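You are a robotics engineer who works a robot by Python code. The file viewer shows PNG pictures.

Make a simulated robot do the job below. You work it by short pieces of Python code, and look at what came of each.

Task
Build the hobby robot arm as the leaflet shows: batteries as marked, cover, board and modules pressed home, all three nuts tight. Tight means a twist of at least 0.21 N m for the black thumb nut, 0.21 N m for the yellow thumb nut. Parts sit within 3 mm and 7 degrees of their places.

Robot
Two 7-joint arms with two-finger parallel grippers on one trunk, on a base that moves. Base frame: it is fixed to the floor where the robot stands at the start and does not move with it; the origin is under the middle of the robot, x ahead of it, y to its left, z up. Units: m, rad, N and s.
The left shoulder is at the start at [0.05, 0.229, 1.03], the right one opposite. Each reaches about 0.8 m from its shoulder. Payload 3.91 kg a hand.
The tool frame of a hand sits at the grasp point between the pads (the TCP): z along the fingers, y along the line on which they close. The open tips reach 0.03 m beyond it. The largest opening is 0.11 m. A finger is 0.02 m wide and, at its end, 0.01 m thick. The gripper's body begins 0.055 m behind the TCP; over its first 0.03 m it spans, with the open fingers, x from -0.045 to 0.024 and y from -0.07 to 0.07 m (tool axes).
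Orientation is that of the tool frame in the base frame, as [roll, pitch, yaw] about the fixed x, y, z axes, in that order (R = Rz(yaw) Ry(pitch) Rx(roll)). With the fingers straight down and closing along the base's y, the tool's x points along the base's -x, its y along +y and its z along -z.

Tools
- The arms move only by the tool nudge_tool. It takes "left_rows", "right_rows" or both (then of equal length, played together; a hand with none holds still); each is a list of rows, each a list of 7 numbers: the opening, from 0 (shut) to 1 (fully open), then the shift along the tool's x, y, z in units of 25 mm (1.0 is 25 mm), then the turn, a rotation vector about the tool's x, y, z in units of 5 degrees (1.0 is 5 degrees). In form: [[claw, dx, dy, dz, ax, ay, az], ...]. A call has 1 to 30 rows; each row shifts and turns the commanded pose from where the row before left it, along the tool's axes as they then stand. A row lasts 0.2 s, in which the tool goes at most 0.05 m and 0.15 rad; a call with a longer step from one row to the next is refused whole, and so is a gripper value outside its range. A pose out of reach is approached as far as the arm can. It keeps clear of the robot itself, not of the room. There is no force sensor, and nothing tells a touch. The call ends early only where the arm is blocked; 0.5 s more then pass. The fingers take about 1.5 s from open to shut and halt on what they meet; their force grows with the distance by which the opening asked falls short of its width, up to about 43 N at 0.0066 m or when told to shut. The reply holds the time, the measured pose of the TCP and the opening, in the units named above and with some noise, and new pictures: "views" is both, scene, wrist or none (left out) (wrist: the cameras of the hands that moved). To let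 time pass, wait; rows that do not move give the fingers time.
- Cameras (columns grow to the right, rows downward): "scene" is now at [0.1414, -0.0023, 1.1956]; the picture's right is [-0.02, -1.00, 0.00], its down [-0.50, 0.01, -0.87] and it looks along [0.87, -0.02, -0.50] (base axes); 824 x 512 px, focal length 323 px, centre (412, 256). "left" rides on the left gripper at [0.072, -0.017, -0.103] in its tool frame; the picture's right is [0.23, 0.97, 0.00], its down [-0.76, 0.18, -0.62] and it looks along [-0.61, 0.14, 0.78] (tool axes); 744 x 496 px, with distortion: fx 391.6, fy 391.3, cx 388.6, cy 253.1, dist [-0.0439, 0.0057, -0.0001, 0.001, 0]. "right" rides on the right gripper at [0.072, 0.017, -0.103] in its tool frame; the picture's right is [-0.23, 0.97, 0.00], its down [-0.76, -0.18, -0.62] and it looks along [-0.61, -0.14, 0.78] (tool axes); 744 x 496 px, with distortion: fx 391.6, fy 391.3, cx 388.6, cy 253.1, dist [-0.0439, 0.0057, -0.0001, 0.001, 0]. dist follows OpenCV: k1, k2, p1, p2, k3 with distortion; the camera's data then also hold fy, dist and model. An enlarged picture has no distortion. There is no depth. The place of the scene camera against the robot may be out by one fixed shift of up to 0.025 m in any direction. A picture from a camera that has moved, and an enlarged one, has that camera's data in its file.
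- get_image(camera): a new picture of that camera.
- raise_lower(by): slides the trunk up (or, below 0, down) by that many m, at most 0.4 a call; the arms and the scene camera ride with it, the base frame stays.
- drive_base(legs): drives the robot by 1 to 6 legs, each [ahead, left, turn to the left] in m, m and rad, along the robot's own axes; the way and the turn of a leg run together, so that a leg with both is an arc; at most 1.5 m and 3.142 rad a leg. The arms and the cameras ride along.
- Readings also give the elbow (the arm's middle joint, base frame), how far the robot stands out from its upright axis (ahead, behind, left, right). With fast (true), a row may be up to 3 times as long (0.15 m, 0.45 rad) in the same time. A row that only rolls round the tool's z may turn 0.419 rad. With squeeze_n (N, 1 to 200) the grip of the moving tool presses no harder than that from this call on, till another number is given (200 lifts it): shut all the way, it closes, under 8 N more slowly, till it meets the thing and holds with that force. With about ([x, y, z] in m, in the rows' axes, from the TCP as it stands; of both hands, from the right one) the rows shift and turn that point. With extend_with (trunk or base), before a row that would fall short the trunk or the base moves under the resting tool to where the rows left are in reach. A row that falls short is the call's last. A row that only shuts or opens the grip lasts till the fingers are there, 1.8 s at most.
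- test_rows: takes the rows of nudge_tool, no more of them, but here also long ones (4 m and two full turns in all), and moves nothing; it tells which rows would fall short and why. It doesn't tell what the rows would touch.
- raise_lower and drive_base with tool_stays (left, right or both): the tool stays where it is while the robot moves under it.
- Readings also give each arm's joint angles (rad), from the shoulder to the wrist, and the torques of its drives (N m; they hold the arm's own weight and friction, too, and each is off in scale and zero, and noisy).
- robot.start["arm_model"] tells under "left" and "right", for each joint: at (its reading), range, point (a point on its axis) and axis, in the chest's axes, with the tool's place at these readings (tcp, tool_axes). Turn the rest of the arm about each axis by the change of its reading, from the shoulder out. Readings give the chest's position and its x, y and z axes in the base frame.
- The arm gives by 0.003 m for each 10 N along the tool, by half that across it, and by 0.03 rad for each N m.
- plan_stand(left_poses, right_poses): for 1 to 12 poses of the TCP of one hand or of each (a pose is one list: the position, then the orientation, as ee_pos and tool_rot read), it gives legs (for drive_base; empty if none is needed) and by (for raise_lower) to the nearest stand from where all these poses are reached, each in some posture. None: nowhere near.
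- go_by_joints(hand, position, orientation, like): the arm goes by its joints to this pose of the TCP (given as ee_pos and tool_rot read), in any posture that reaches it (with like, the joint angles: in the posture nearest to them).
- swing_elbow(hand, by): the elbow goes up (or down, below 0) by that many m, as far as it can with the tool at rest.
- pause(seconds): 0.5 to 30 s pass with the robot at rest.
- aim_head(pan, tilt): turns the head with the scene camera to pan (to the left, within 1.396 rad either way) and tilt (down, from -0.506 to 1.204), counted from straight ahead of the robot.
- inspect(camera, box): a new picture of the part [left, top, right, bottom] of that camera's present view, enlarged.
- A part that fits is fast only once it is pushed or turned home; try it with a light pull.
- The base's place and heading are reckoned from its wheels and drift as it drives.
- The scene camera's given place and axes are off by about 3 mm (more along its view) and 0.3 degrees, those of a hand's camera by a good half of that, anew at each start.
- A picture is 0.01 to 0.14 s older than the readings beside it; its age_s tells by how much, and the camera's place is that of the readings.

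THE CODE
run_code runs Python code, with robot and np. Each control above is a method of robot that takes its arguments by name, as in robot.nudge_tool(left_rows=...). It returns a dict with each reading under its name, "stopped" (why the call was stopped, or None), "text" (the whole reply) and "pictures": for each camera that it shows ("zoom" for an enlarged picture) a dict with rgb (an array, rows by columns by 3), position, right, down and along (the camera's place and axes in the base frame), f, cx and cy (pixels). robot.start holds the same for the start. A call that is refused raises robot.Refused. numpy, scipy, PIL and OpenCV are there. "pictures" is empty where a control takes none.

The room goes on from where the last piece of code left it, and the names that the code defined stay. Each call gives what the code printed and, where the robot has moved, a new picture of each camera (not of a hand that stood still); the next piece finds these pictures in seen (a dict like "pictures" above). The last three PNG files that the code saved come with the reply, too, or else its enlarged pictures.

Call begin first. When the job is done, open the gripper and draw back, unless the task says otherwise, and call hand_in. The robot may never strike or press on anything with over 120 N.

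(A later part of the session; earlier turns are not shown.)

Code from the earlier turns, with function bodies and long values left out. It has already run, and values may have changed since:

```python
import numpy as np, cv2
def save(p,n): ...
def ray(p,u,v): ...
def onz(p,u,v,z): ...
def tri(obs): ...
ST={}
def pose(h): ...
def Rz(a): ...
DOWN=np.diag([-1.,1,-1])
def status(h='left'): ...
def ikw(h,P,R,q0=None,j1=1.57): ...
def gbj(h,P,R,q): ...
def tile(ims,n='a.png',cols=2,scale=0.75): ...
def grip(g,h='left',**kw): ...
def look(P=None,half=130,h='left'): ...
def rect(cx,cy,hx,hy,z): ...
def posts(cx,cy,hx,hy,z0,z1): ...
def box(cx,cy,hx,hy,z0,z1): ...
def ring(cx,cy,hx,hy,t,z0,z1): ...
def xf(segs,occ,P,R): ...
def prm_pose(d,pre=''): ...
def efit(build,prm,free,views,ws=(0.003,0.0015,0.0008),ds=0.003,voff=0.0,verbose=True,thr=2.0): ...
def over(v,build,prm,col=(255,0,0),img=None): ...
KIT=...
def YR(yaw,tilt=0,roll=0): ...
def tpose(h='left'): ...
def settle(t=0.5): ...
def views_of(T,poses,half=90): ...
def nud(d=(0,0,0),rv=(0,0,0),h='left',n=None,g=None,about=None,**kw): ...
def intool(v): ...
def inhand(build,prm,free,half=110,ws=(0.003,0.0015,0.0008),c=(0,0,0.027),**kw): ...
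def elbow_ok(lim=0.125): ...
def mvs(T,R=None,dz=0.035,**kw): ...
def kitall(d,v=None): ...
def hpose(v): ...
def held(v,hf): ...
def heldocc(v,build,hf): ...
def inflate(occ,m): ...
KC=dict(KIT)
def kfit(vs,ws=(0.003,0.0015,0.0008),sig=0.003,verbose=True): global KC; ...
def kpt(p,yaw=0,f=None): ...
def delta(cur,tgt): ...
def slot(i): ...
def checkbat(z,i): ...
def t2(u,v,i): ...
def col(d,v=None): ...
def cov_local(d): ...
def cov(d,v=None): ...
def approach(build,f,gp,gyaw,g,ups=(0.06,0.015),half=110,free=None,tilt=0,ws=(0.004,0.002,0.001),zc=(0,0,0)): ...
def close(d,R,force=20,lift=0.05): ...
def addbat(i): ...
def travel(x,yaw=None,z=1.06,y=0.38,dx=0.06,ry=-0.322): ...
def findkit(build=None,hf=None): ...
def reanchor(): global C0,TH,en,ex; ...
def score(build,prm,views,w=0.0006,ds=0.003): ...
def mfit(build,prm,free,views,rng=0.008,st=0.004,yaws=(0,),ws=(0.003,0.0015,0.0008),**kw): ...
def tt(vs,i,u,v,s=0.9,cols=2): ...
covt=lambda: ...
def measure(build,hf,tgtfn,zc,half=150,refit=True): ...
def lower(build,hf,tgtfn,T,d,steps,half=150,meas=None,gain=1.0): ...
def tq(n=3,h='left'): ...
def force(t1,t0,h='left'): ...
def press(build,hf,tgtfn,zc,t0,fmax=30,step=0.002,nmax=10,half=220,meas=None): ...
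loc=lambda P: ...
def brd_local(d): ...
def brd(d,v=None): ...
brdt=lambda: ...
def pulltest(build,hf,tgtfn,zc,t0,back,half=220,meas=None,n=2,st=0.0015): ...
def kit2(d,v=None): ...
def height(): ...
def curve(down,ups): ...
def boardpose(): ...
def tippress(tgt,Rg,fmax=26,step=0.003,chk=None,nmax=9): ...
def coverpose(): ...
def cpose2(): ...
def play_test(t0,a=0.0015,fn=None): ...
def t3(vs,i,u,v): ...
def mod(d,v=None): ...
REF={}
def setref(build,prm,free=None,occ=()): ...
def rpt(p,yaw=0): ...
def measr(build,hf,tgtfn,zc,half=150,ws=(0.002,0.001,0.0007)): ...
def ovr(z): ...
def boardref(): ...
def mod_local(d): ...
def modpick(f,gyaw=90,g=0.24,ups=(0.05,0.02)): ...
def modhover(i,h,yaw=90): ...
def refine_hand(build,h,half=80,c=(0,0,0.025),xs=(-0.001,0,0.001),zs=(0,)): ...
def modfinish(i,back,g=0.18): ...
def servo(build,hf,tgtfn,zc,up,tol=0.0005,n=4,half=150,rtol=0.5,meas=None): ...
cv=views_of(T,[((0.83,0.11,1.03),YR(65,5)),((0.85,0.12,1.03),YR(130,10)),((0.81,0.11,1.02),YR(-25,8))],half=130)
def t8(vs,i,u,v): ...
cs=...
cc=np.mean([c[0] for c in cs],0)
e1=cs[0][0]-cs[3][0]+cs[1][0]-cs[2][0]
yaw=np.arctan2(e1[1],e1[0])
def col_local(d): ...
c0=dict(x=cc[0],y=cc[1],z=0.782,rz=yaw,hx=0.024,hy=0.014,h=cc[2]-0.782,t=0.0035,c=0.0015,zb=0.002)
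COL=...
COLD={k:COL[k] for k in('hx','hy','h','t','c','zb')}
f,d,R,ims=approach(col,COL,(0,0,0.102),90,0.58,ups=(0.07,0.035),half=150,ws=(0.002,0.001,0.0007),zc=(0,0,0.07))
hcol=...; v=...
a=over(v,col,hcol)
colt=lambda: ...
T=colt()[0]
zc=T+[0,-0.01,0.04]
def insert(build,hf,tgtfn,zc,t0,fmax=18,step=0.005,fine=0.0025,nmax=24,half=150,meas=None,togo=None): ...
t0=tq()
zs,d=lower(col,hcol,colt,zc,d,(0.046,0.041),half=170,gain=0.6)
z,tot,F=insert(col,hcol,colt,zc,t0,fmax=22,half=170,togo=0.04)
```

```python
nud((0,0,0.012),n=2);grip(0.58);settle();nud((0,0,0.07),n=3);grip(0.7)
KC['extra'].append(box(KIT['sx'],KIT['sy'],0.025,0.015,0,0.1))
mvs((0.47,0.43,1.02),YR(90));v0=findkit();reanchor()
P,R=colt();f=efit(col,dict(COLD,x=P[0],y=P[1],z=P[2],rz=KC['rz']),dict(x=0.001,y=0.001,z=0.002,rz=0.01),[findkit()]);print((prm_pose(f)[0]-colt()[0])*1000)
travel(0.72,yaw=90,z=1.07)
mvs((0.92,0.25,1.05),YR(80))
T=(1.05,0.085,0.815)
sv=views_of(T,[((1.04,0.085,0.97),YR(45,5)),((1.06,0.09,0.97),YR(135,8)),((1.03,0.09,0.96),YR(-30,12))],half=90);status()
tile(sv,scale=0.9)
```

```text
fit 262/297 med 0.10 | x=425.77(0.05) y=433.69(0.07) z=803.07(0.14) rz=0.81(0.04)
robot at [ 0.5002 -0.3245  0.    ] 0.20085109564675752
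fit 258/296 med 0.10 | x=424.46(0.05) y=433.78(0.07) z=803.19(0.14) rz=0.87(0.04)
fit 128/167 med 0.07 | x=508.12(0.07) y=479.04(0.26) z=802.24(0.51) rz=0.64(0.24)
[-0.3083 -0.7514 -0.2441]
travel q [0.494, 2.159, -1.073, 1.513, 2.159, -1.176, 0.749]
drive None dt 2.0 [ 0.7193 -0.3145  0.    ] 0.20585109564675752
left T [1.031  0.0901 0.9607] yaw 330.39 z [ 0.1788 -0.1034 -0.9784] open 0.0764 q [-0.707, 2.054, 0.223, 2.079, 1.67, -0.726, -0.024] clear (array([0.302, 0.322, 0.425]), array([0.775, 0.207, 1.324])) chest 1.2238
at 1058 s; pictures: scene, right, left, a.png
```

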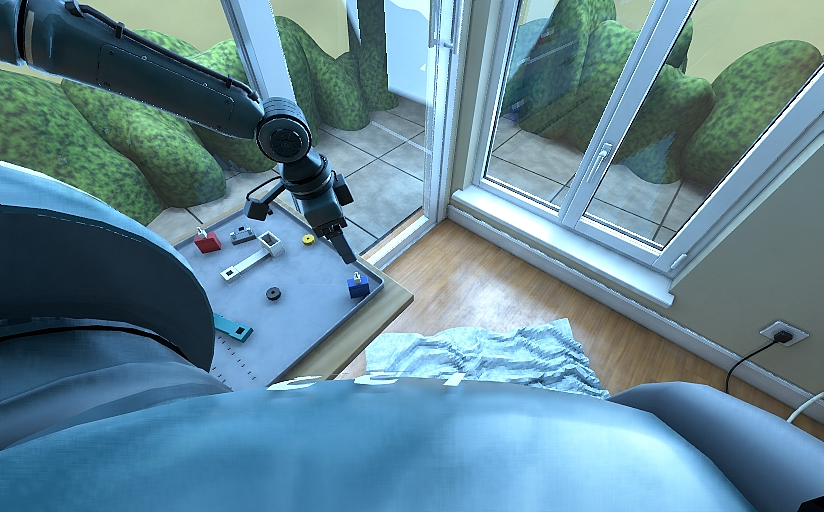

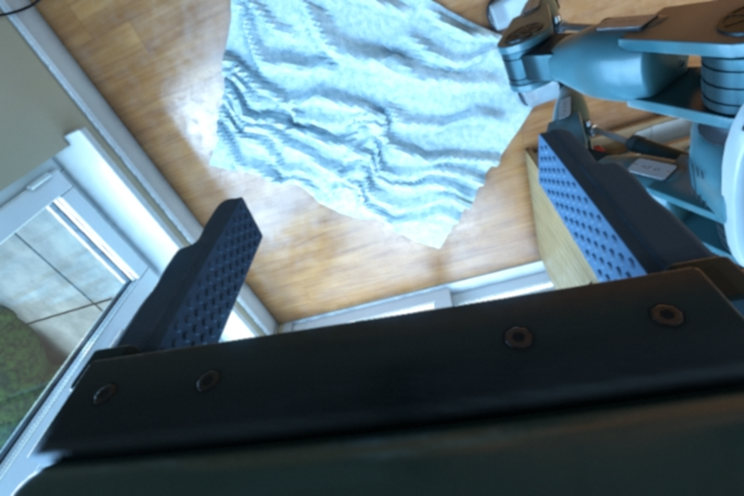

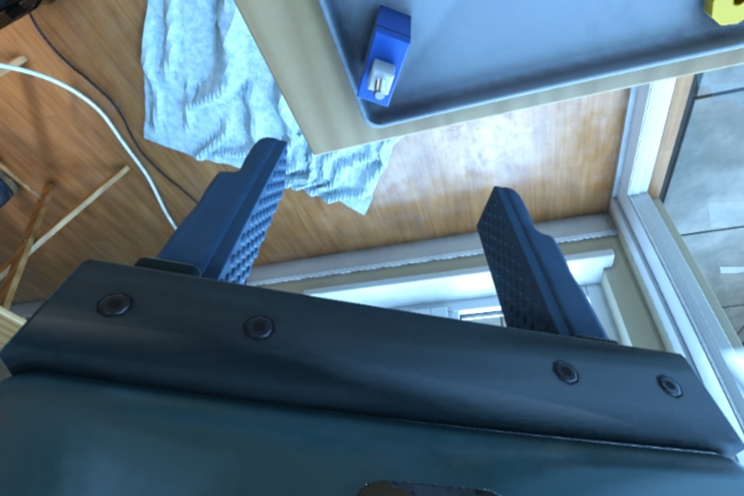

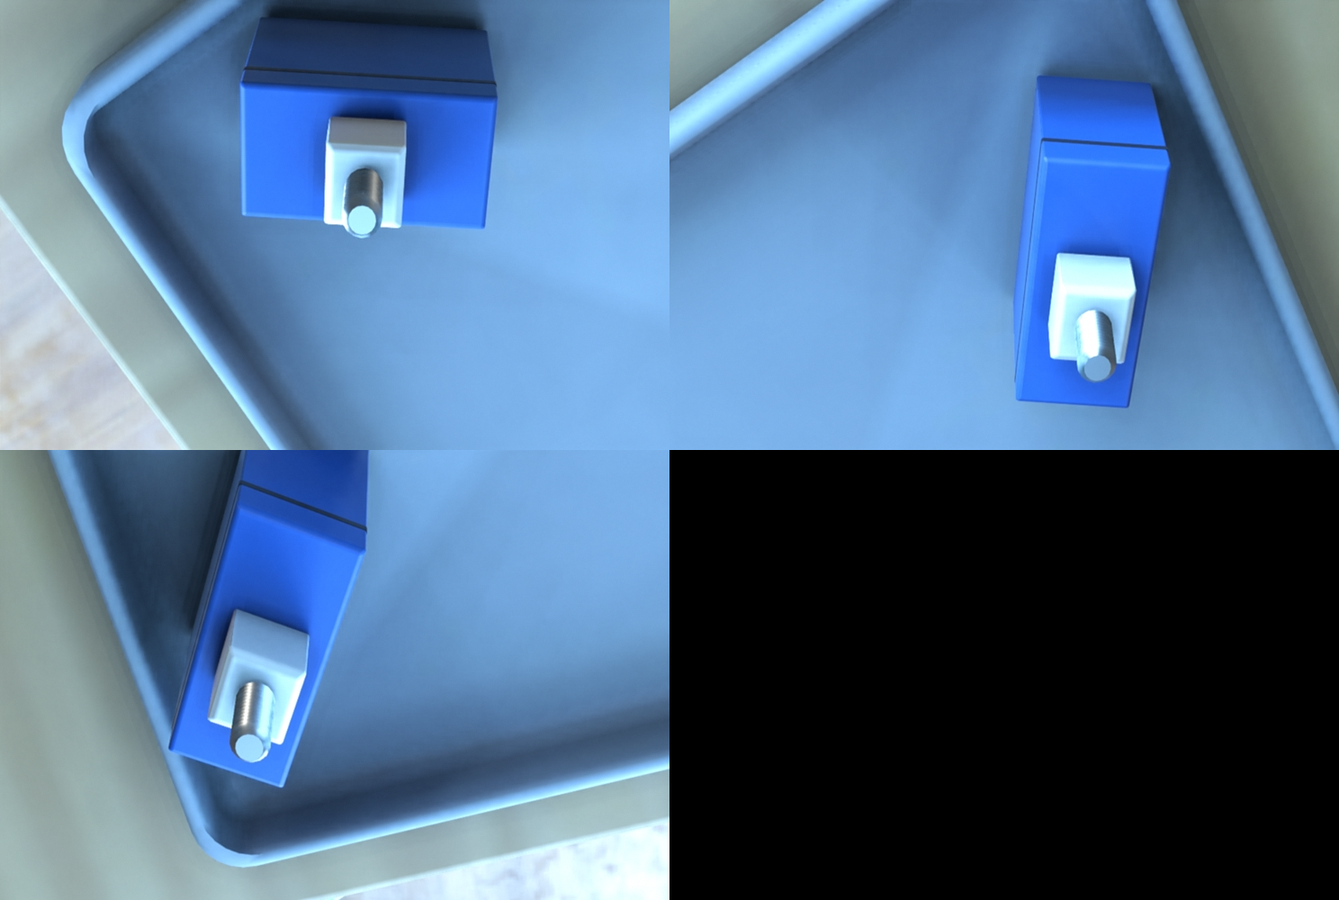

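```python
cs=[tri([tt(sv,0,241,83),tt(sv,1,1170,162),tt(sv,2,169,748)]),tri([tt(sv,0,242,214),tt(sv,1,1045,155),tt(sv,2,284,787)]),tri([tt(sv,0,486,228),tt(sv,1,1017,401),tt(sv,2,366,550)]),tri([tt(sv,0,497,96),tt(sv,1,1130,407),tt(sv,2,241,503)])]
for c in cs: print(c)
cc=np.mean([c[0] for c in cs],0);e1=cs[0][0]-cs[3][0]+cs[1][0]-cs[2][0];yaw=np.arctan2(e1[1],e1[0]);print(cc,np.degrees(yaw),np.linalg.norm(e1)/2)
loc=lambda P:(Rz(-yaw)@(P-cc)*1000).round(1)
print('stud',loc(tri([tt(sv,0,362,220),tt(sv,1,1098,368),tt(sv,2,250,748)])[0]))
print('boss',loc(tri([tt(sv,0,325,222),tt(sv,1,1052,285),tt(sv,2,281,743)])[0]),loc(tri([tt(sv,0,406,146),tt(sv,1,1124,362),tt(sv,2,226,650)])[0]))
def stud(cx,cy,r,z0,z1,cam):
    c=np.array([cam[0]-cx,cam[1]-cy,0]);D=max(np.linalg.norm(c),r*1.01);u=c/D;w=np.array([-u[1],u[0],0]);segs=[]
    for s in(-1,1):
        o=np.array([cx,cy,0])+u*r*r/D+s*w*r*np.sqrt(1-(r/D)**2);segs.append((o+[0,0,z0],o+[0,0,z1-0.001]))
    return segs,[(np.array([cx,cy,(z0+z1)/2]),Rz(a),np.array([r*0.92,r*0.92,(z1-z0)/2]))for a in(0,)]
def circ(cx,cy,r,z,n=8):
    k=1/np.cos(np.pi/n)**0.67;pts=[np.array([cx+r*k*np.cos(a),cy+r*k*np.sin(a),z]) for a in np.linspace(0,2*np.pi,n+1)];return list(zip(pts[:-1],pts[1:]))
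def srv_local(d,cam):
    segs=rect(0,0,d['hx'],d['hy'],d['h'])+rect(0,0,d['hx'],d['hy'],d['zb'])+posts(0,0,d['hx'],d['hy'],d['zb'],d['h'])
    segs+=rect(d['ox'],0,d['b'],d['b'],d['bh'])+rect(d['ox'],0,d['b'],d['b'],d['h']+0.0005)+posts(d['ox'],0,d['b'],d['b'],d['h'],d['bh'])
    a,b=stud(d['ox'],0,d['r'],d['bh']+0.002,d['th'],cam)
    return segs+a+circ(d['ox'],0,d['rt'],d['th']),[box(0,0,d['hx'],d['hy'],d['zb'],d['h']),box(d['ox'],0,d['b'],d['b'],0.01,d['bh']),box(d['ox'],0,d['b']-0.0015,d['b']-0.0015,0.01,d['bh']+0.0015)]+b+d.get('extra',[])
def srv(d,v):
    P,R=prm_pose(d);return xf(*srv_local(d,R.T@(v['position']-P)),P,R)
```

```text
(array([1.0489, 0.0567, 0.8244]), [0.0003, 0.0002, 0.0002])
(array([1.06  , 0.0727, 0.8248]), [0.0006, 0.0003, 0.0005])
(array([1.0273, 0.0954, 0.8254]), [0.0006, 0.0003, 0.0004])
(array([1.0163, 0.0793, 0.825 ]), [0.0007, 0.0004, 0.0008])
[1.0381 0.076  0.8249] -34.720824360333445 0.039725852689311954
stud [-0.  -0.  28.4]
boss [ 5.8  6.2 12.7] [-5.7 -6.1 13.9]
at 1058 s; pictures: none, as the robot has not moved
```

```python
s0=dict(x=cc[0],y=cc[1],z=0.782,rz=yaw,hx=0.0198,hy=0.0098,h=cc[2]-0.782,zb=0.004,ox=0,b=0.006,bh=cc[2]-0.782+0.0125,r=0.003,rt=0.002,th=cc[2]-0.782+0.0284)
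SRV=efit(srv,s0,dict(x=0.001,y=0.001,rz=0.02,hx=0.0005,hy=0.0005,h=0.001,zb=0.002,b=0.0005,bh=0.001,r=0.0003,rt=0.0003,th=0.001),sv,ws=(0.0012,0.0008,0.0005),voff=0.0004,ds=0.002)
SRVD={k:SRV[k] for k in s0 if k not in('x','y','z','rz')}
a0=over(SRV['_views'][1],srv,SRV)
mvs((1.0,0.12,1.0),YR(55))
q,e,el=ikw('left',*pose('left'),[1.4,1.2,-1.5,1.7,1.5,-1.5,1.1],j1=1.35);print(q,e,el)
gbj('left',*pose('left'),q);status()
gz=SRV['h']+0.0015+0.031
f,d,R,ims=approach(srv,SRV,(0,0,gz),90,0.22,ups=(0.06,0.025),half=110,ws=(0.002,0.001,0.0007),zc=(0,0,0.045))
close(d,R,force=30,lift=0.08)
hs,v=inhand(srv,dict(SRVD,x=0,y=0,z=-gz,rz=-np.pi/2),dict(x=0.001,y=0.0005,z=0.0007,rz=0.02,rx=0.01,ry=0.01),half=100,c=(0,0,0.035),ws=(0.0012,0.0008,0.0006),ds=0.002)
tile([a0,ims[-1],over(v,srv,hs)],cols=3,scale=0.6)
```

```text
fit 540/554 med 0.05 | x=1038.20(0.24) y=76.02(0.23) rz=-34.83(0.13) hx=19.74(0.07) hy=9.89(0.04) h=43.38(0.45) zb=2.84(0.63) b=6.00(0.05) bh=55.98(0.47) r=2.88(0.09) rt=2.00(0.11) th=71.13(0.48)
[ 1.3509  1.4305 -1.4511  2.0749  1.4917 -1.4985  1.4008] 2.5566680413142005e-08 [0.7203 0.2278 1.2126]
left T [1.0001 0.1178 0.9989] yaw 55.03 z [ 0.0016  0.005  -1.    ] open 0.0764 q [1.237, 1.422, -1.328, 2.073, 1.48, -1.518, 1.403] clear (array([0.199, 0.199, 0.417]), array([0.721, 0.227, 1.207])) chest 1.2237
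fit 113/118 med 0.09 | x=1038.32(0.10) y=76.12(0.19) z=782.09(0.59) rz=-35.05(0.41)
fit 101/103 med 0.06 | x=1038.12(0.10) y=75.65(0.21) z=781.77(0.55) rz=-34.74(0.47)
opening 0.0111 0.0111 [1.0379 0.0759 0.9388]
fit 87/88 med 0.02 | x=-0.10(0.19) y=-0.11(0.15) z=-75.69(0.48) rz=-89.93(0.54) rx=-0.19(0.23) ry=-0.05(0.21)
at 1076 s; pictures: scene, left, a.png
```

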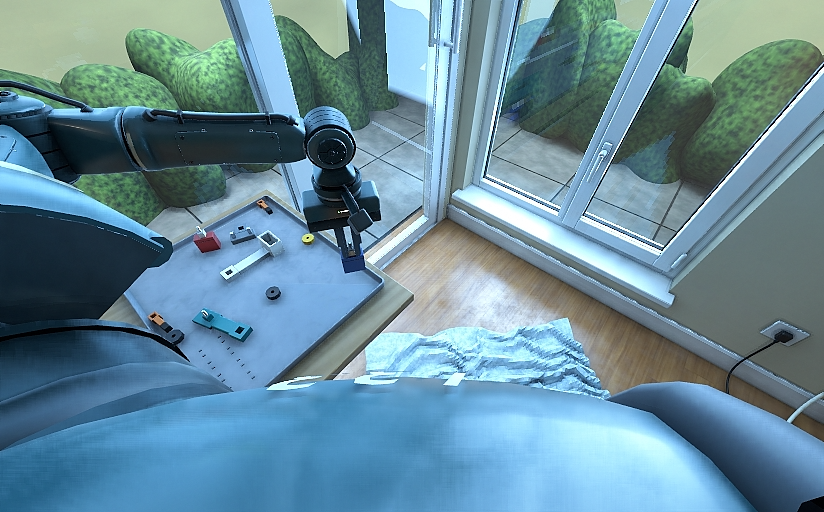

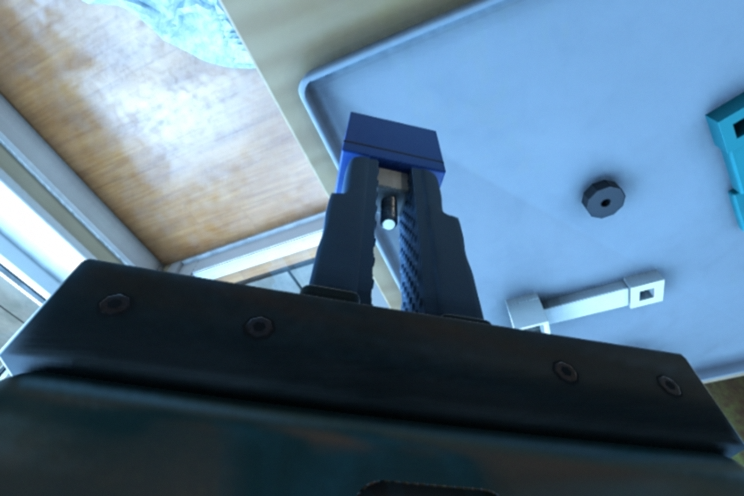

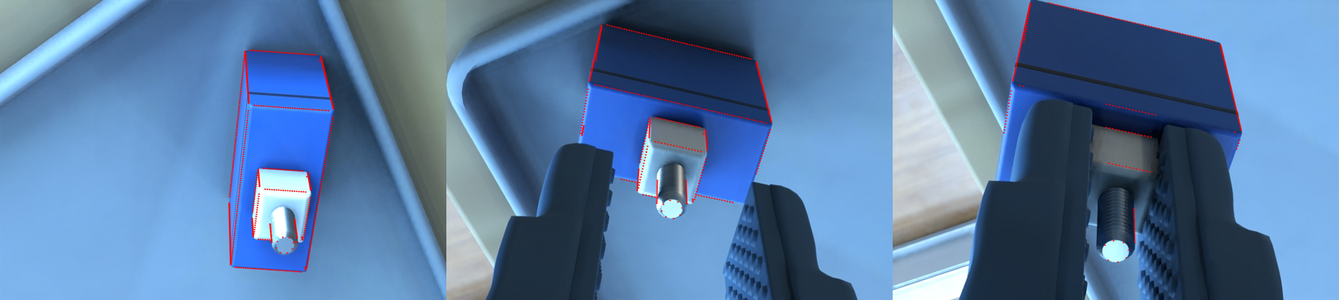

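```python
travel(0.50,yaw=90,y=0.42,z=1.07)
mvs((0.47,0.44,1.05),YR(90));findkit(srv,hs)
P,R=colt();setref(col,dict(COLD,x=P[0],y=P[1],z=P[2]-0.0005,rz=KC['rz']),occ=ring(KIT['sx'],KIT['sy'],KIT['shx'],KIT['shy'],0.005,0,0.044))
tg=lambda: rpt((0,0,0.067))
T=tg()[0];mvs(T+[0,0,0.076+0.075],YR(90.8));settle()
zc=T+[0,-0.005,0.035]
z,cur,d,rv=servo(srv,hs,tg,zc,0.044,half=130,rtol=0.6,meas=measr)
save(over(intool(z),srv,z['held'],(255,255,0),img=ovr(z)),'a.png');status()
```

```text
travel q [1.281, 1.915, -1.292, 1.321, 1.663, -1.604, 0.792]
drive None dt 2.0 [ 0.5009 -0.3233  0.    ] 0.20985109564675752
fit 211/249 med 0.12 | x=427.60(0.06) y=434.26(0.07) z=802.78(0.17) rz=0.95(0.04)
ref 200/274 [511.4 479.6 802.4] 1.17 | to go [ -1.39   0.06 -74.66] [0.1 0.2 0.8] | slip [-0.2  0.   0.1] [-0.2  0.2  0. ] (153/164)
ref 213/256 [512.  480.9 803. ] 0.91 | to go [ -0.36  -0.03 -44.32] [-0.   0.2 -0.3] | slip [-0.4 -0.2  0.4] [-0.1 -0.   0.1] (145/165)
left T [0.5113 0.4812 0.9901] yaw 91.13 z [ 0.0035  0.0041 -1.    ] open 0.0111 q [1.274, 1.765, -1.588, 0.862, 1.82, -1.372, 0.457] clear (array([0.175, 0.172, 0.272]), array([0.404, 0.203, 1.232])) chest 1.2202
at 1092 s; pictures: scene, right, left, a.png
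```

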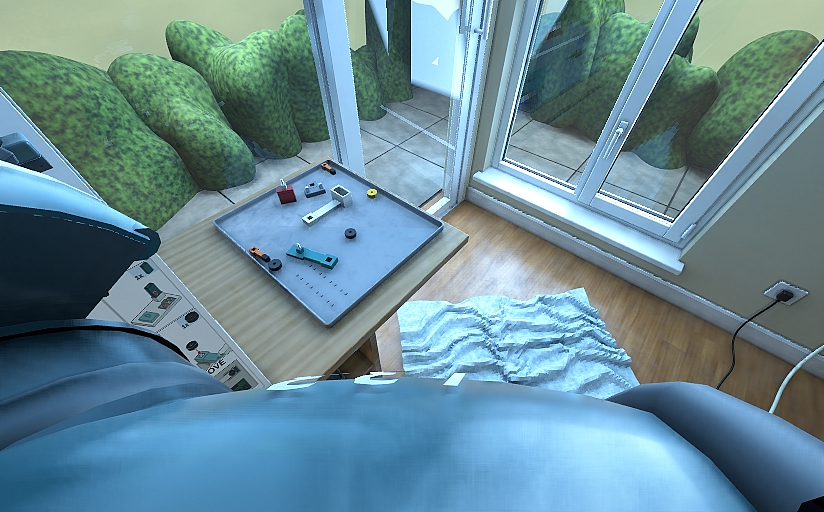

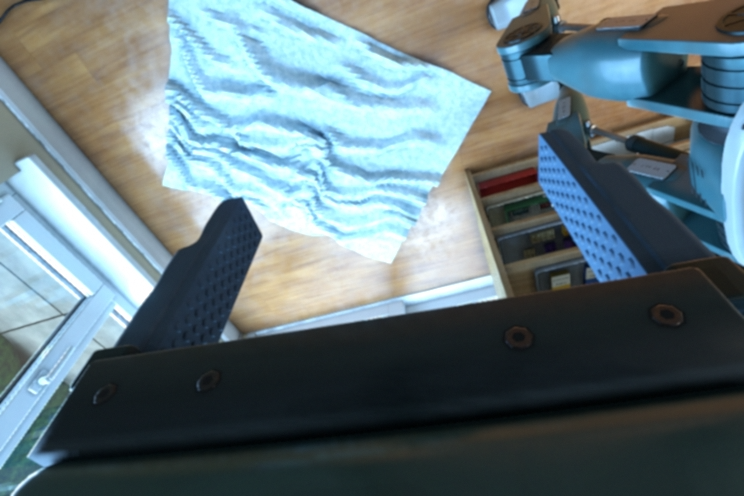

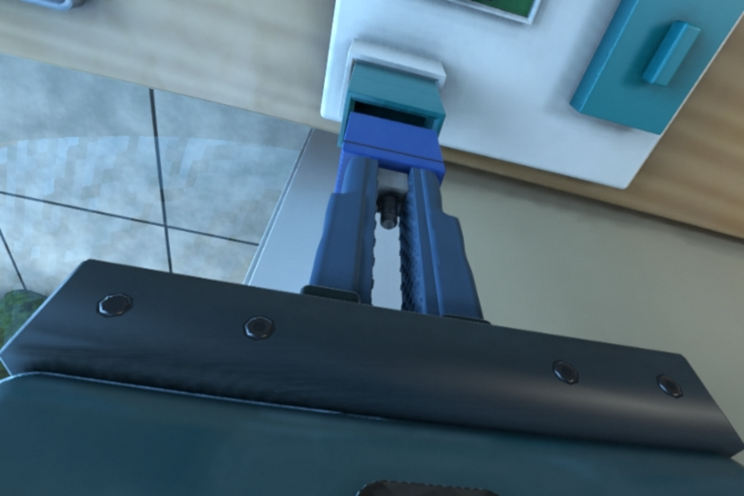

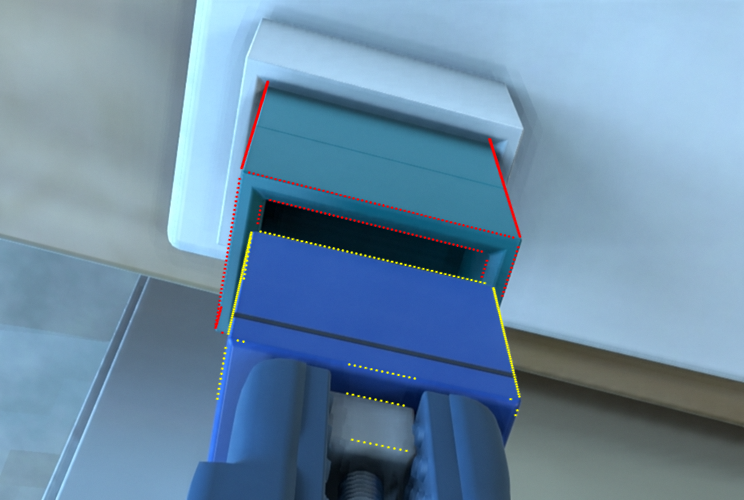

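```python
t0=tq()
zs,d=lower(srv,hs,tg,zc,d,(0.037,0.031),half=130,gain=0.6,meas=measr)
z,tot,F=insert(srv,hs,tg,zc,t0,fmax=18,step=0.007,fine=0.003,half=130,togo=0.031,meas=measr);save(z,'a.png');status()
```

```text
ref 214/236 [510.7 480.1 802.4] 0.76 | to go [  0.35   0.45 -37.36] [-0.   0.2 -0.4] | slip [-0.4 -0.3  0.4] [-0.1 -0.   0.2] (150/167)
ref 200/236 [512.  479.9 801.7] 0.66 | to go [ -0.26  -0.47 -30.46] [-0.   0.2 -0.6] | slip [-0.3 -0.3  0.5] [-0.  -0.   0.2] (154/169)
pushed 7.0 F [ 0.1  0.4 -2.3] ref 211/240 [511.4 480.3 802.4] 0.57 | to go [  0.19  -0.57 -23.57] [-0.1  0.2 -0.6] | slip [-0.4 -0.3  0.4] [-0.1 -0.1  0.3] (112/130)
pushed 14.0 F [-0.3  0.9 -1. ] ref 200/232 [511.6 479.6 801.7] 0.59 | to go [  0.21  -0.61 -16.88] [-0.   0.2 -0.5] | slip [-0.3 -0.3  0.3] [-0.1 -0.1  0.2] (95/110)
pushed 21.0 F [ 0.5  0.4 -1.4] ref 207/228 [512.1 480.5 802.2] 0.77 | to go [  0.22  -0.62 -10.2 ] [-0.2  0.2 -0.7] | slip [-0.2 -0.3  0.3] [-0.  -0.1  0.2] (86/100)
pushed 28.0 F [ 0.3  0.6 -2.1] ref 188/212 [511.8 479.7 802. ] 1.28 | to go [ 0.15 -0.47 -2.8 ] [-0.1  0.1 -0.1] | slip [-0.2 -0.2  0.3] [ 0.  -0.   0.2] (70/82)
pushed 31.0 F [0.3 1.2 3.6] ref 190/210 [511.6 479.6 802.2] 1.24 | to go [ 0.14 -0.55 -3.11] [-0.3  0.1 -0.2] | slip [-0.2 -0.2  0.3] [ 0.  -0.   0.2] (65/86)
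pushed 34.0 F [ 0.4  0.8 10.6] ref 195/212 [511.5 479.6 802.2] 1.19 | to go [ 0.14 -0.57 -2.91] [-0.3  0.2 -0.4] | slip [-0.1 -0.2  0.3] [ 0.  -0.   0.2] (64/84)
pushed 37.0 F [ 0.7 -0.8 15.6] ref 207/222 [511.6 479.6 802.3] 1.16 | to go [ 0.08 -0.57 -2.71] [-0.2  0.2 -0.5] | slip [-0.1 -0.1  0.3] [-0.   0.   0.2] (62/82)
pushed 40.0 F [ 1.2 -1.1 24.4] ref 196/216 [511.6 479.5 802.2] 1.19 | to go [-0.08 -0.63 -2.68] [-0.3  0.4 -0.6] | slip [-0.1 -0.1  0.3] [-0.   0.1  0.1] (70/82)
left T [0.5107 0.4795 0.9478] yaw 91.7 z [ 0.0064  0.0082 -0.9999] open 0.0111 q [1.243, 1.705, -1.765, 0.799, 1.986, -1.23, 0.414] clear (array([0.171, 0.162, 0.273]), array([0.419, 0.206, 1.227])) chest 1.2218
at 1108 s; pictures: scene, left, a.png
```

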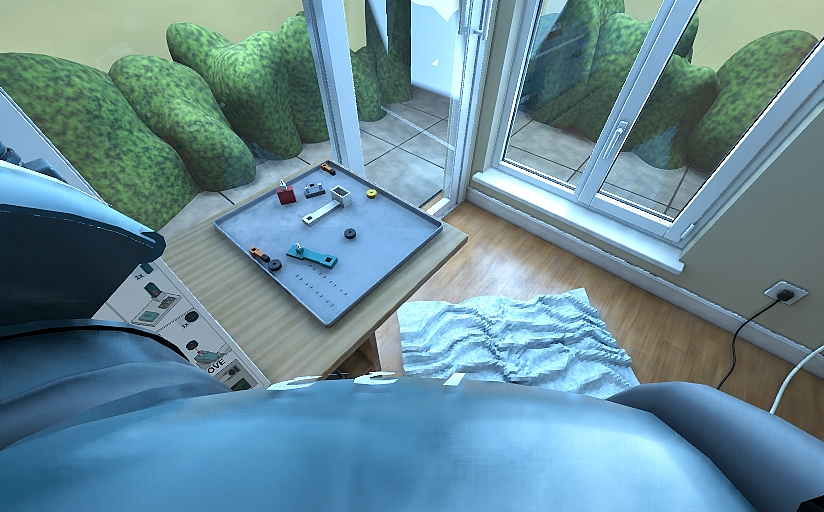

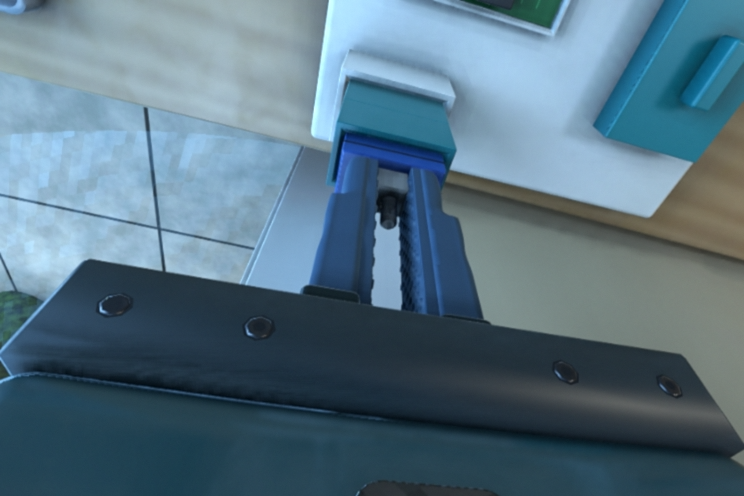

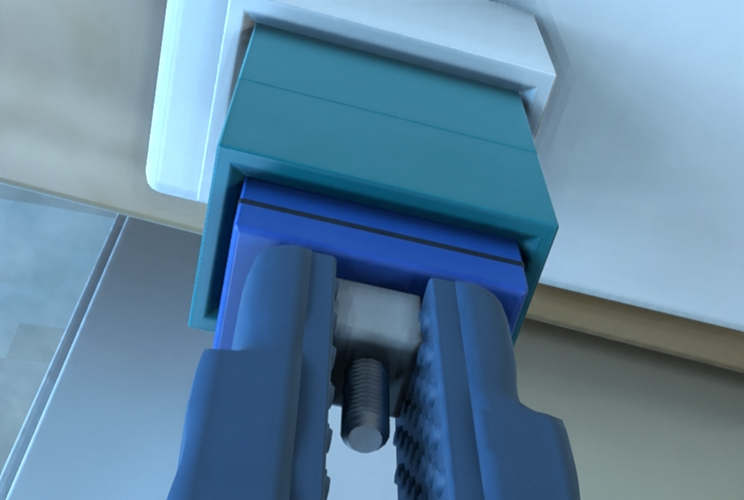

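```python
settle(); status(); print(force(tq(2),t0))
# height of the seam on the column's front face (pocket floor)
P,R=prm_pose(REF['prm']);n=R@[0,1,0]
for uv in[(260,82),(520,148)]:
    o,dd=ray(z,*uv);X=o+dd*((P-R@[0,COLD['hy'],0]-o)@n)/(dd@n);print('seam',(R.T@(X-P)*1000).round(1))
nud((0,0,0.009),n=2);print(force(tq(2),t0));grip(0.22);settle();nud((0,0,0.045),n=3);grip(0.7);settle()
P,R=rpt((0,0,0.0697));v=look(P+[0,0,0.045],110);v['occ']=xf([],col_local(COLD)[1],*prm_pose(REF['prm']))[1]
SB=efit(srv,dict(SRVD,x=P[0],y=P[1],z=P[2],rz=REF['prm']['rz']),dict(x=0.001,y=0.001,z=0.001,rz=0.02),[v],ws=(0.0015,0.001,0.0006),ds=0.002)
a=over(v,srv,SB)
KC['extra'].append(box(KIT['sx'],KIT['sy'],0.02,0.011,0,0.14))
mvs((0.47,0.44,1.05),YR(90));findkit();SBK=Rz(-KC['rz'])@(prm_pose(SB)[0]-prm_pose(KC)[0]);print('servo in kit',SBK);reanchor();save(a,'a.png')
```

```text
left T [0.5106 0.4796 0.9478] yaw 91.7 z [ 0.0064  0.0082 -0.9999] open 0.0111 q [1.243, 1.705, -1.765, 0.799, 1.986, -1.23, 0.414] clear (array([0.171, 0.162, 0.273]), array([0.419, 0.206, 1.227])) chest 1.2218
[ 1.1045 -0.6197 24.7154]
seam [ 20.6 -14.2  72.2]
seam [-21.5 -14.2  72.7]
[ 0.5524 -0.0886  5.7638]
fit 136/143 med 0.12 | x=511.90(0.08) y=480.34(0.22) z=873.01(0.54) rz=0.74(0.41)
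fit 266/302 med 0.10 | x=426.75(0.06) y=434.44(0.07) z=802.95(0.16) rz=0.90(0.04)
servo in kit [0.0859 0.0446 0.0701]
robot at [ 0.4978 -0.324   0.    ] 0.2094479347500422
at 1116 s; pictures: scene, left, a.png
```

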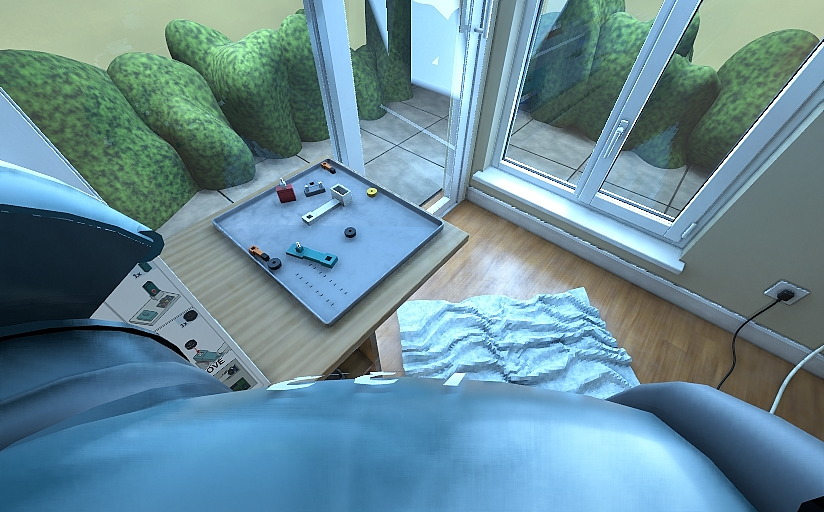

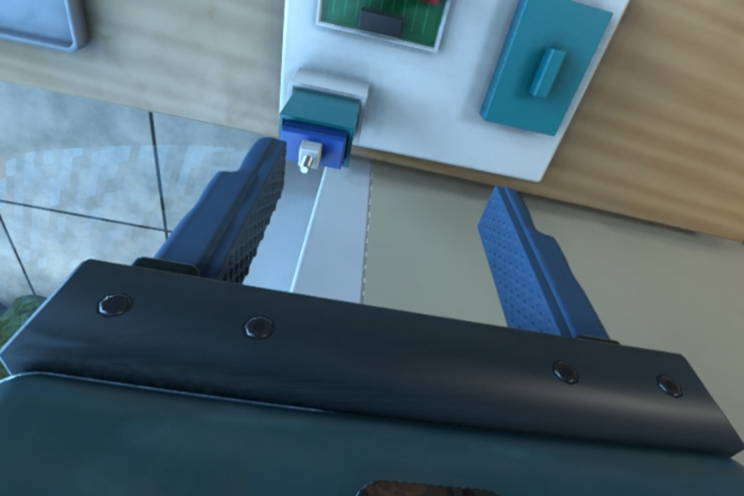

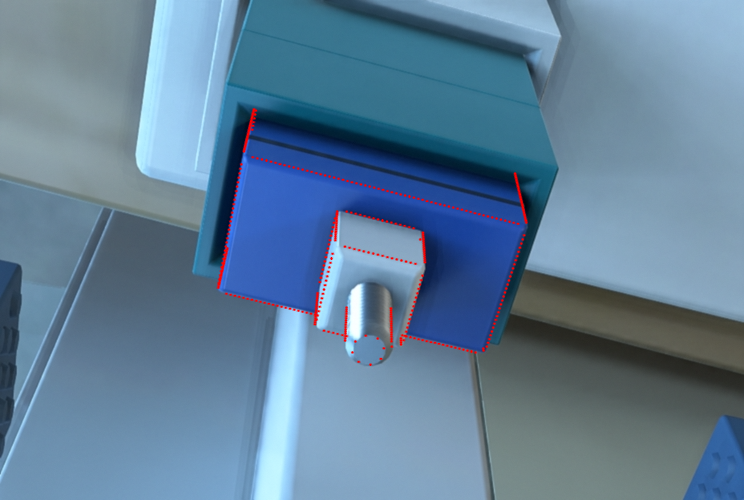

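```python
travel(0.76,yaw=90,z=1.07)
T=(0.945,0.32,0.795)
wv=views_of(T,[((0.945,0.315,0.97),YR(90,3)),((0.93,0.32,0.97),YR(15,5)),((0.96,0.32,0.97),YR(165,5))],half=170);status()
tile(wv,scale=0.9)
```

```text
travel q [1.215, 2.004, -1.302, 1.496, 1.721, -1.522, 0.871]
drive None dt 2.2 [ 0.7608 -0.3235  0.    ] 0.2074479347500422
left T [0.96   0.3194 0.9709] yaw 164.9 z [-0.0915  0.0251 -0.9955] open 0.0772 q [1.028, 1.623, -1.267, 1.553, 1.555, -1.415, 2.611] clear (array([0.204, 0.204, 0.39 ]), array([0.703, 0.217, 1.228])) chest 1.2242
at 1132 s; pictures: scene, right, left, a.png
```

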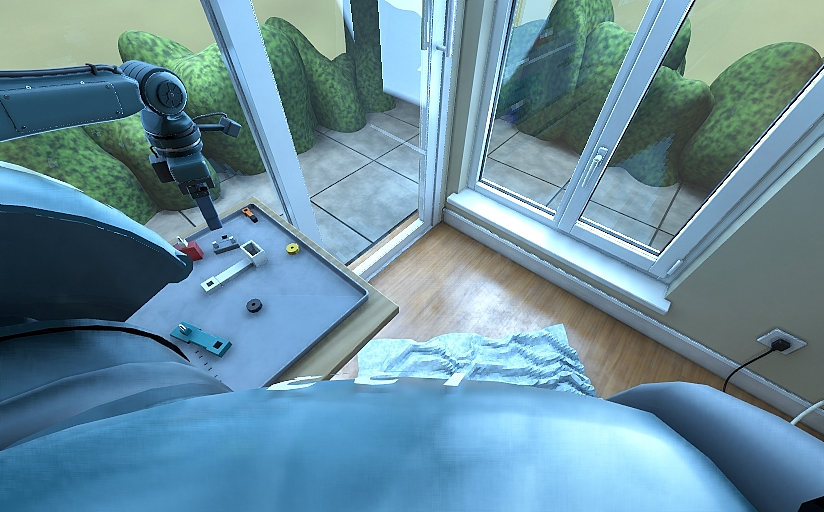

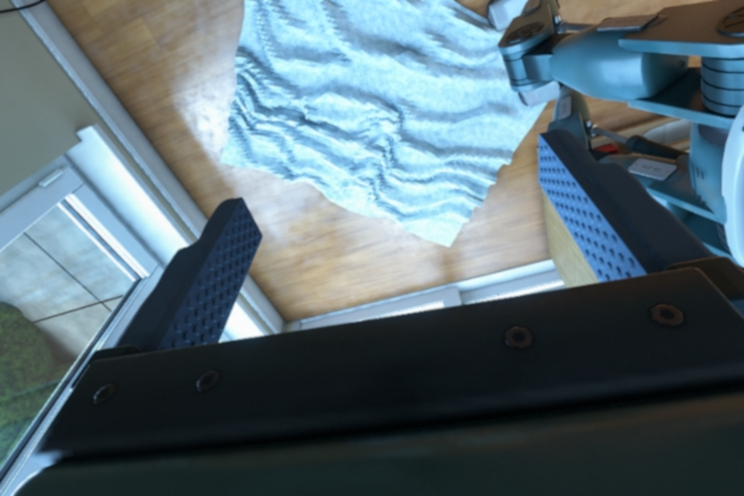

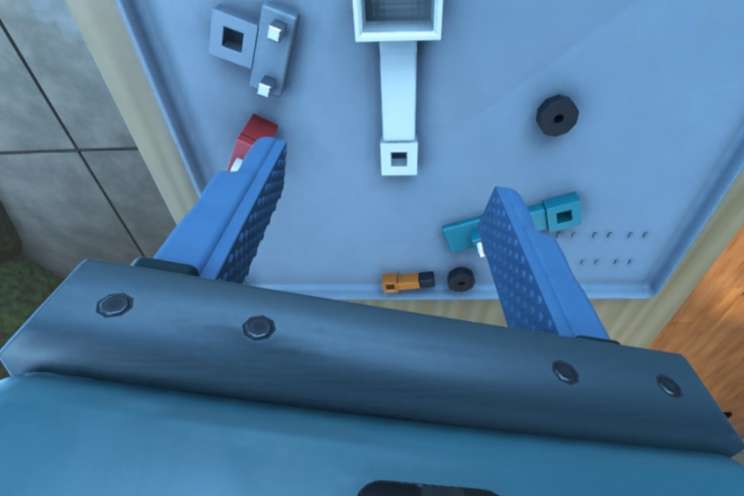

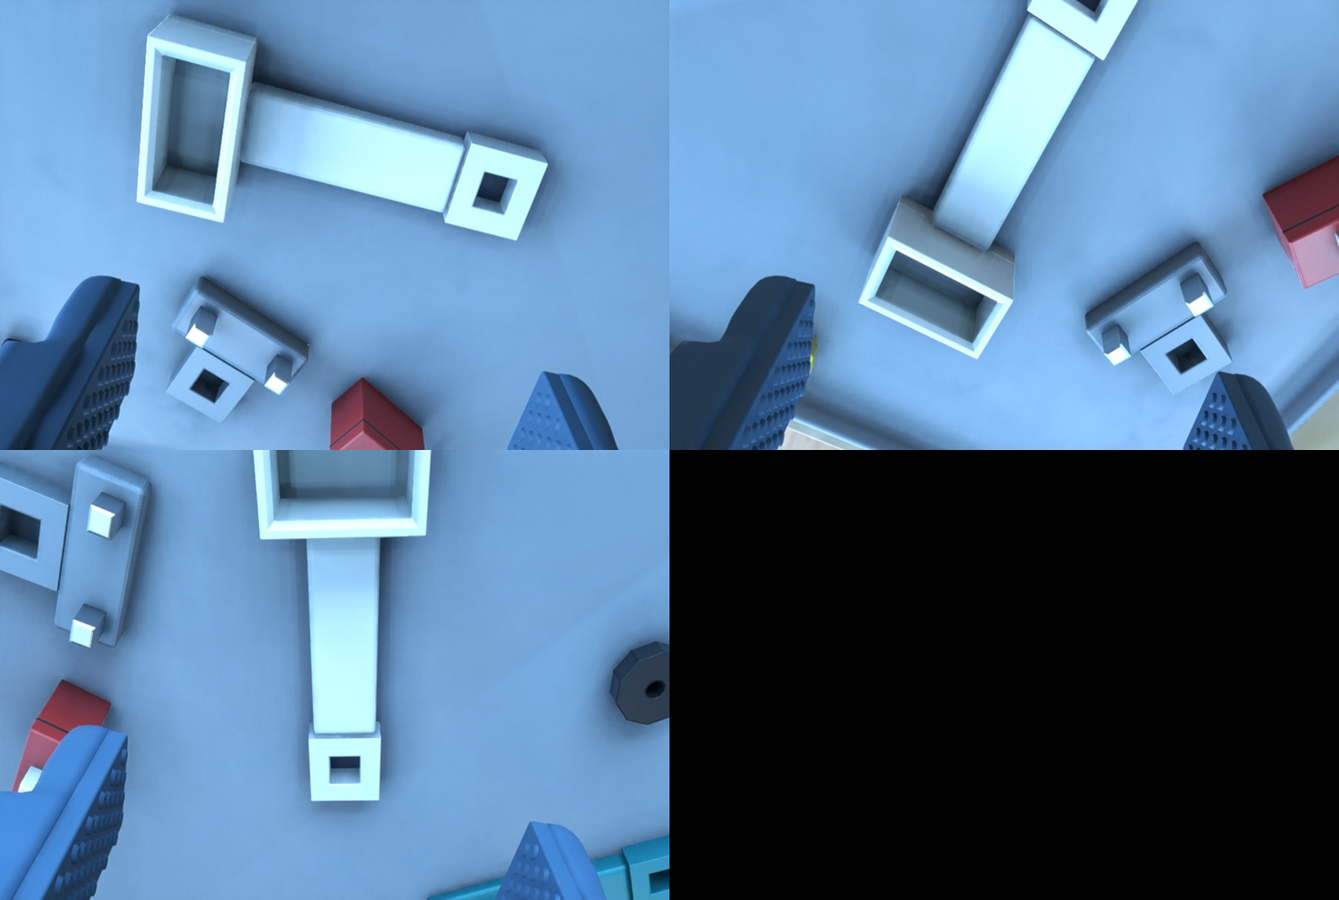

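```python
hub=[tri([tt(wv,0,547,163),tt(wv,2,380,800)]),tri([tt(wv,0,518,240),tt(wv,2,311,800)]),tri([tt(wv,0,444,222),tt(wv,1,1101,59),tt(wv,2,309,738)]),tri([tt(wv,0,469,145),tt(wv,1,1028,12),tt(wv,2,381,738)])]
bx=[tri([tt(wv,0,252,62),tt(wv,1,886,238),tt(wv,2,426,535)]),tri([tt(wv,0,223,222),tt(wv,1,1013,296),tt(wv,2,261,539)]),tri([tt(wv,0,137,202),tt(wv,1,977,359)]),tri([tt(wv,0,147,36),tt(wv,1,859,303)])]
for c in hub+bx: print(c)
hc_=np.mean([c[0] for c in hub],0);bc=np.mean([c[0] for c in bx],0);yaw=np.arctan2(*(bc-hc_)[[1,0]]);print(hc_,bc,np.degrees(yaw))
def arm_local(d):
    segs=rect(0,0,d['a'],d['a'],d['ah'])+rect(0,0,d['a'],d['a'],0.0003)+posts(0,0,d['a'],d['a'],0,d['ah'])+rect(0,0,d['o'],d['o'],d['ah'])
    occ=ring(0,0,d['a'],d['a'],d['a']-d['o'],0,d['ah'])
    x0=d['a'];x1=d['L']-d['bx']
    for s in(-1,1): segs.append((np.array([x0,s*d['w'],d['wh']]),np.array([x1,s*d['w'],d['wh']])))
    occ.append(box((x0+x1)/2,0,(x1-x0)/2,d['w'],0.001,d['wh']))
    segs+=rect(d['L'],0,d['bx'],d['by'],d['bh'])+rect(d['L'],0,d['bx'],d['by'],d['bz'])+posts(d['L'],0,d['bx'],d['by'],d['bz'],d['bh'])+rect(d['L'],0,d['bx']-d['t'],d['by']-d['t'],d['bh']-d['c'])
    occ+=ring(d['L'],0,d['bx'],d['by'],d['t'],d['bz'],d['bh']-d['c'])+ring(d['L'],0,d['bx'],d['by'],0.0015,d['bz'],d['bh'])+[box(d['L'],0,d['bx'],d['by'],d['bz'],0.004)]
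    return segs,occ+d.get('extra',[])
def arm(d,v=None): return xf(*arm_local(d),*prm_pose(d))
a0=dict(x=hc_[0],y=hc_[1],z=0.782,rz=yaw,a=0.014,ah=hc_[2]-0.782,o=0.0064,w=0.011,wh=hc_[2]-0.784,L=np.linalg.norm((bc-hc_)[:2]),bx=0.0135,by=0.0235,bh=bc[2]-0.782,bz=0.001,t=0.004,c=0.0018)
fr={k:0.001 for k in a0 if k!='z'};fr['rz']=0.02
ARM=efit(arm,a0,fr,wv,ws=(0.002,0.0012,0.0008,0.0005),voff=0.0004,ds=0.002)
tile([over(v,arm,ARM) for v in ARM['_views']],cols=2,scale=0.75)
v=intool(look())
for uv in[(88,260),(683,354),(0,358),(743,452)]: print(uv,onz(v,*uv,0.055),onz(v,*uv,0.065))
```

```text
(array([0.876 , 0.3038, 0.8035]), [0.0002, 0.0002])
(array([0.8744, 0.3319, 0.8002]), [0.0001, 0.0001])
(array([0.9022, 0.3315, 0.8   ]), [0.0006, 0.0005, 0.0002])
(array([0.9022, 0.3046, 0.8012]), [0.0009, 0.0007, 0.0008])
(array([0.9772, 0.2927, 0.823 ]), [0.0009, 0.0005, 0.0005])
(array([0.9777, 0.3414, 0.8205]), [0.001, 0.0007, 0.0004])
(array([1.0069, 0.3416, 0.8209]), [0.0001, 0.0001])
(array([1.0067, 0.2935, 0.8205]), [0.0001, 0.0001])
[0.8887 0.318  0.8012] [0.9921 0.3173 0.8212] -0.3660743670839753
fit 838/918 med 0.07 | x=888.25(0.26) y=318.16(0.24) rz=-0.55(0.04) a=13.87(0.05) ah=18.13(0.42) o=6.07(0.08) w=11.70(0.04) wh=15.55(0.43) L=103.83(0.18) bx=14.26(0.05) by=24.17(0.06) bh=40.01(0.39) bz=3.64(0.61) t=4.27(0.06) c=1.90(0.19)
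(88, 260) [-0.022  -0.0549  0.055 ] [-0.0324 -0.0468  0.065 ]
(683, 354) [-0.0227  0.055   0.055 ] [-0.033   0.0398  0.065 ]
(0, 358) [ 0.0114 -0.0807  0.055 ] [-0.0061 -0.0671  0.065 ]
(743, 452) [0.012  0.1038 0.055 ] [-0.0056  0.0783  0.065 ]
at 1132 s; pictures: a.png
```

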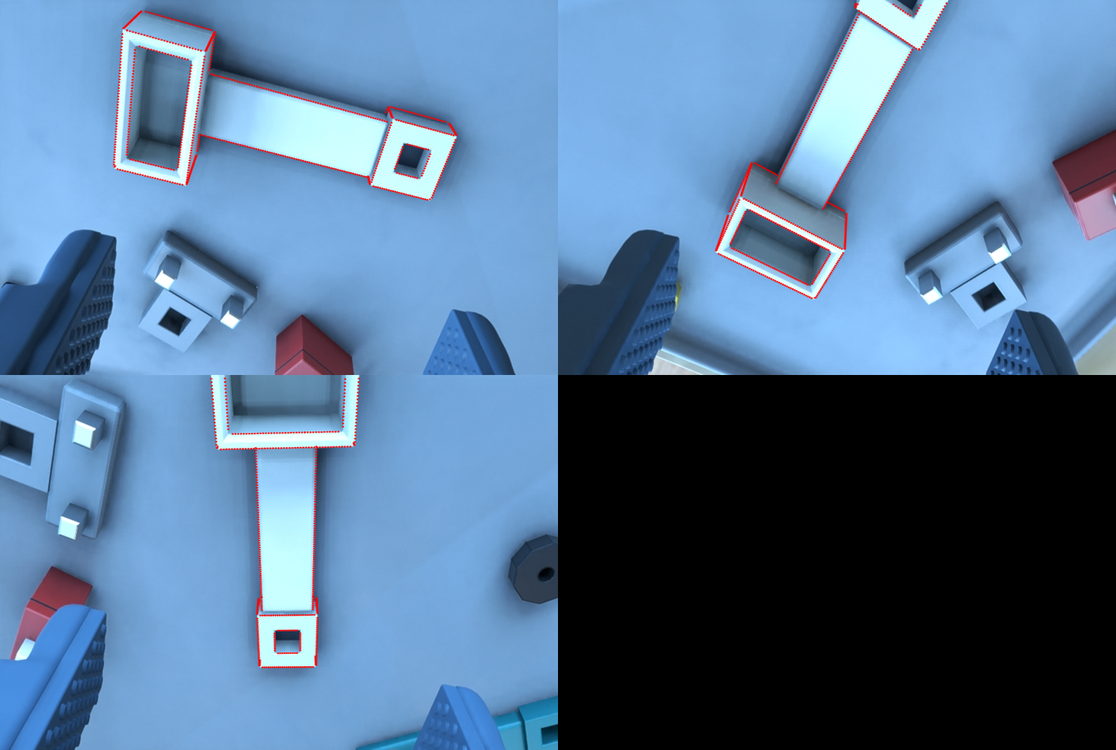

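```python
ARMD={k:ARM[k] for k in a0 if k not in('x','y','z','rz')};L=ARM['L']
mvs((0.98,0.32,0.96),YR(60));mvs((0.99,0.32,0.95),YR(-30));mvs((0.992,0.317,0.94),YR(-90));status()
f,d,R,ims=approach(arm,ARM,(L,0,0.054),-90,0.36,ups=(0.06,0.025),half=250,ws=(0.002,0.001,0.0007),zc=(0.055,0,0.02))
close(d,R,force=40,lift=0.08)
def armhand(h):
    P,R=tpose();Ph,Rh=P,R@DOWN;z=look(Ph+Rh@[0,-0.055,-0.035],230);z2=look(Ph+Rh@[0,-0.1,-0.04],80);vs=[intool(z),intool(z2)]
    f=efit(arm,h,dict(x=0.0015,y=0.001,z=0.001,rz=0.01,rx=0.01,ry=0.01),vs,ws=(0.002,0.001,0.0007,0.0005),ds=0.002);return f,[over(v,arm,f) for v in vs]
ha,im2=armhand(dict(ARMD,x=0,y=-L,z=-0.054,rz=np.pi/2,rx=0,ry=0))
tile([ims[-1]]+im2,cols=3,scale=0.6);status()
```

```text
left T [0.9922 0.3173 0.9403] yaw 269.75 z [ 0.0006  0.008  -1.    ] open 0.0772 q [0.862, 1.553, -1.152, 1.496, 1.574, -1.281, -1.841] clear (array([0.204, 0.204, 0.413]), array([0.721, 0.22 , 1.215])) chest 1.2242
fit 211/251 med 0.10 | x=888.48(0.05) y=318.52(0.10) z=781.39(0.20) rz=-0.50(0.07)
fit 213/244 med 0.10 | x=888.75(0.05) y=318.75(0.11) z=779.99(0.16) rz=-0.42(0.07)
opening 0.0277 0.0277 [0.9921 0.3185 0.9153]
fit 369/424 med 0.10 | x=-0.41(0.09) y=-103.95(0.06) z=-55.07(0.10) rz=90.01(0.09) rx=-0.30(0.21) ry=-0.07(0.14)
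left T [0.9921 0.3185 0.9153] yaw 269.58 z [ 0.0006  0.007  -1.    ] open 0.0277 q [0.794, 1.525, -1.145, 1.463, 1.571, -1.218, -1.854] clear (array([0.202, 0.202, 0.413]), array([0.727, 0.22 , 1.207])) chest 1.2242
at 1149 s; pictures: scene, left, a.png
```

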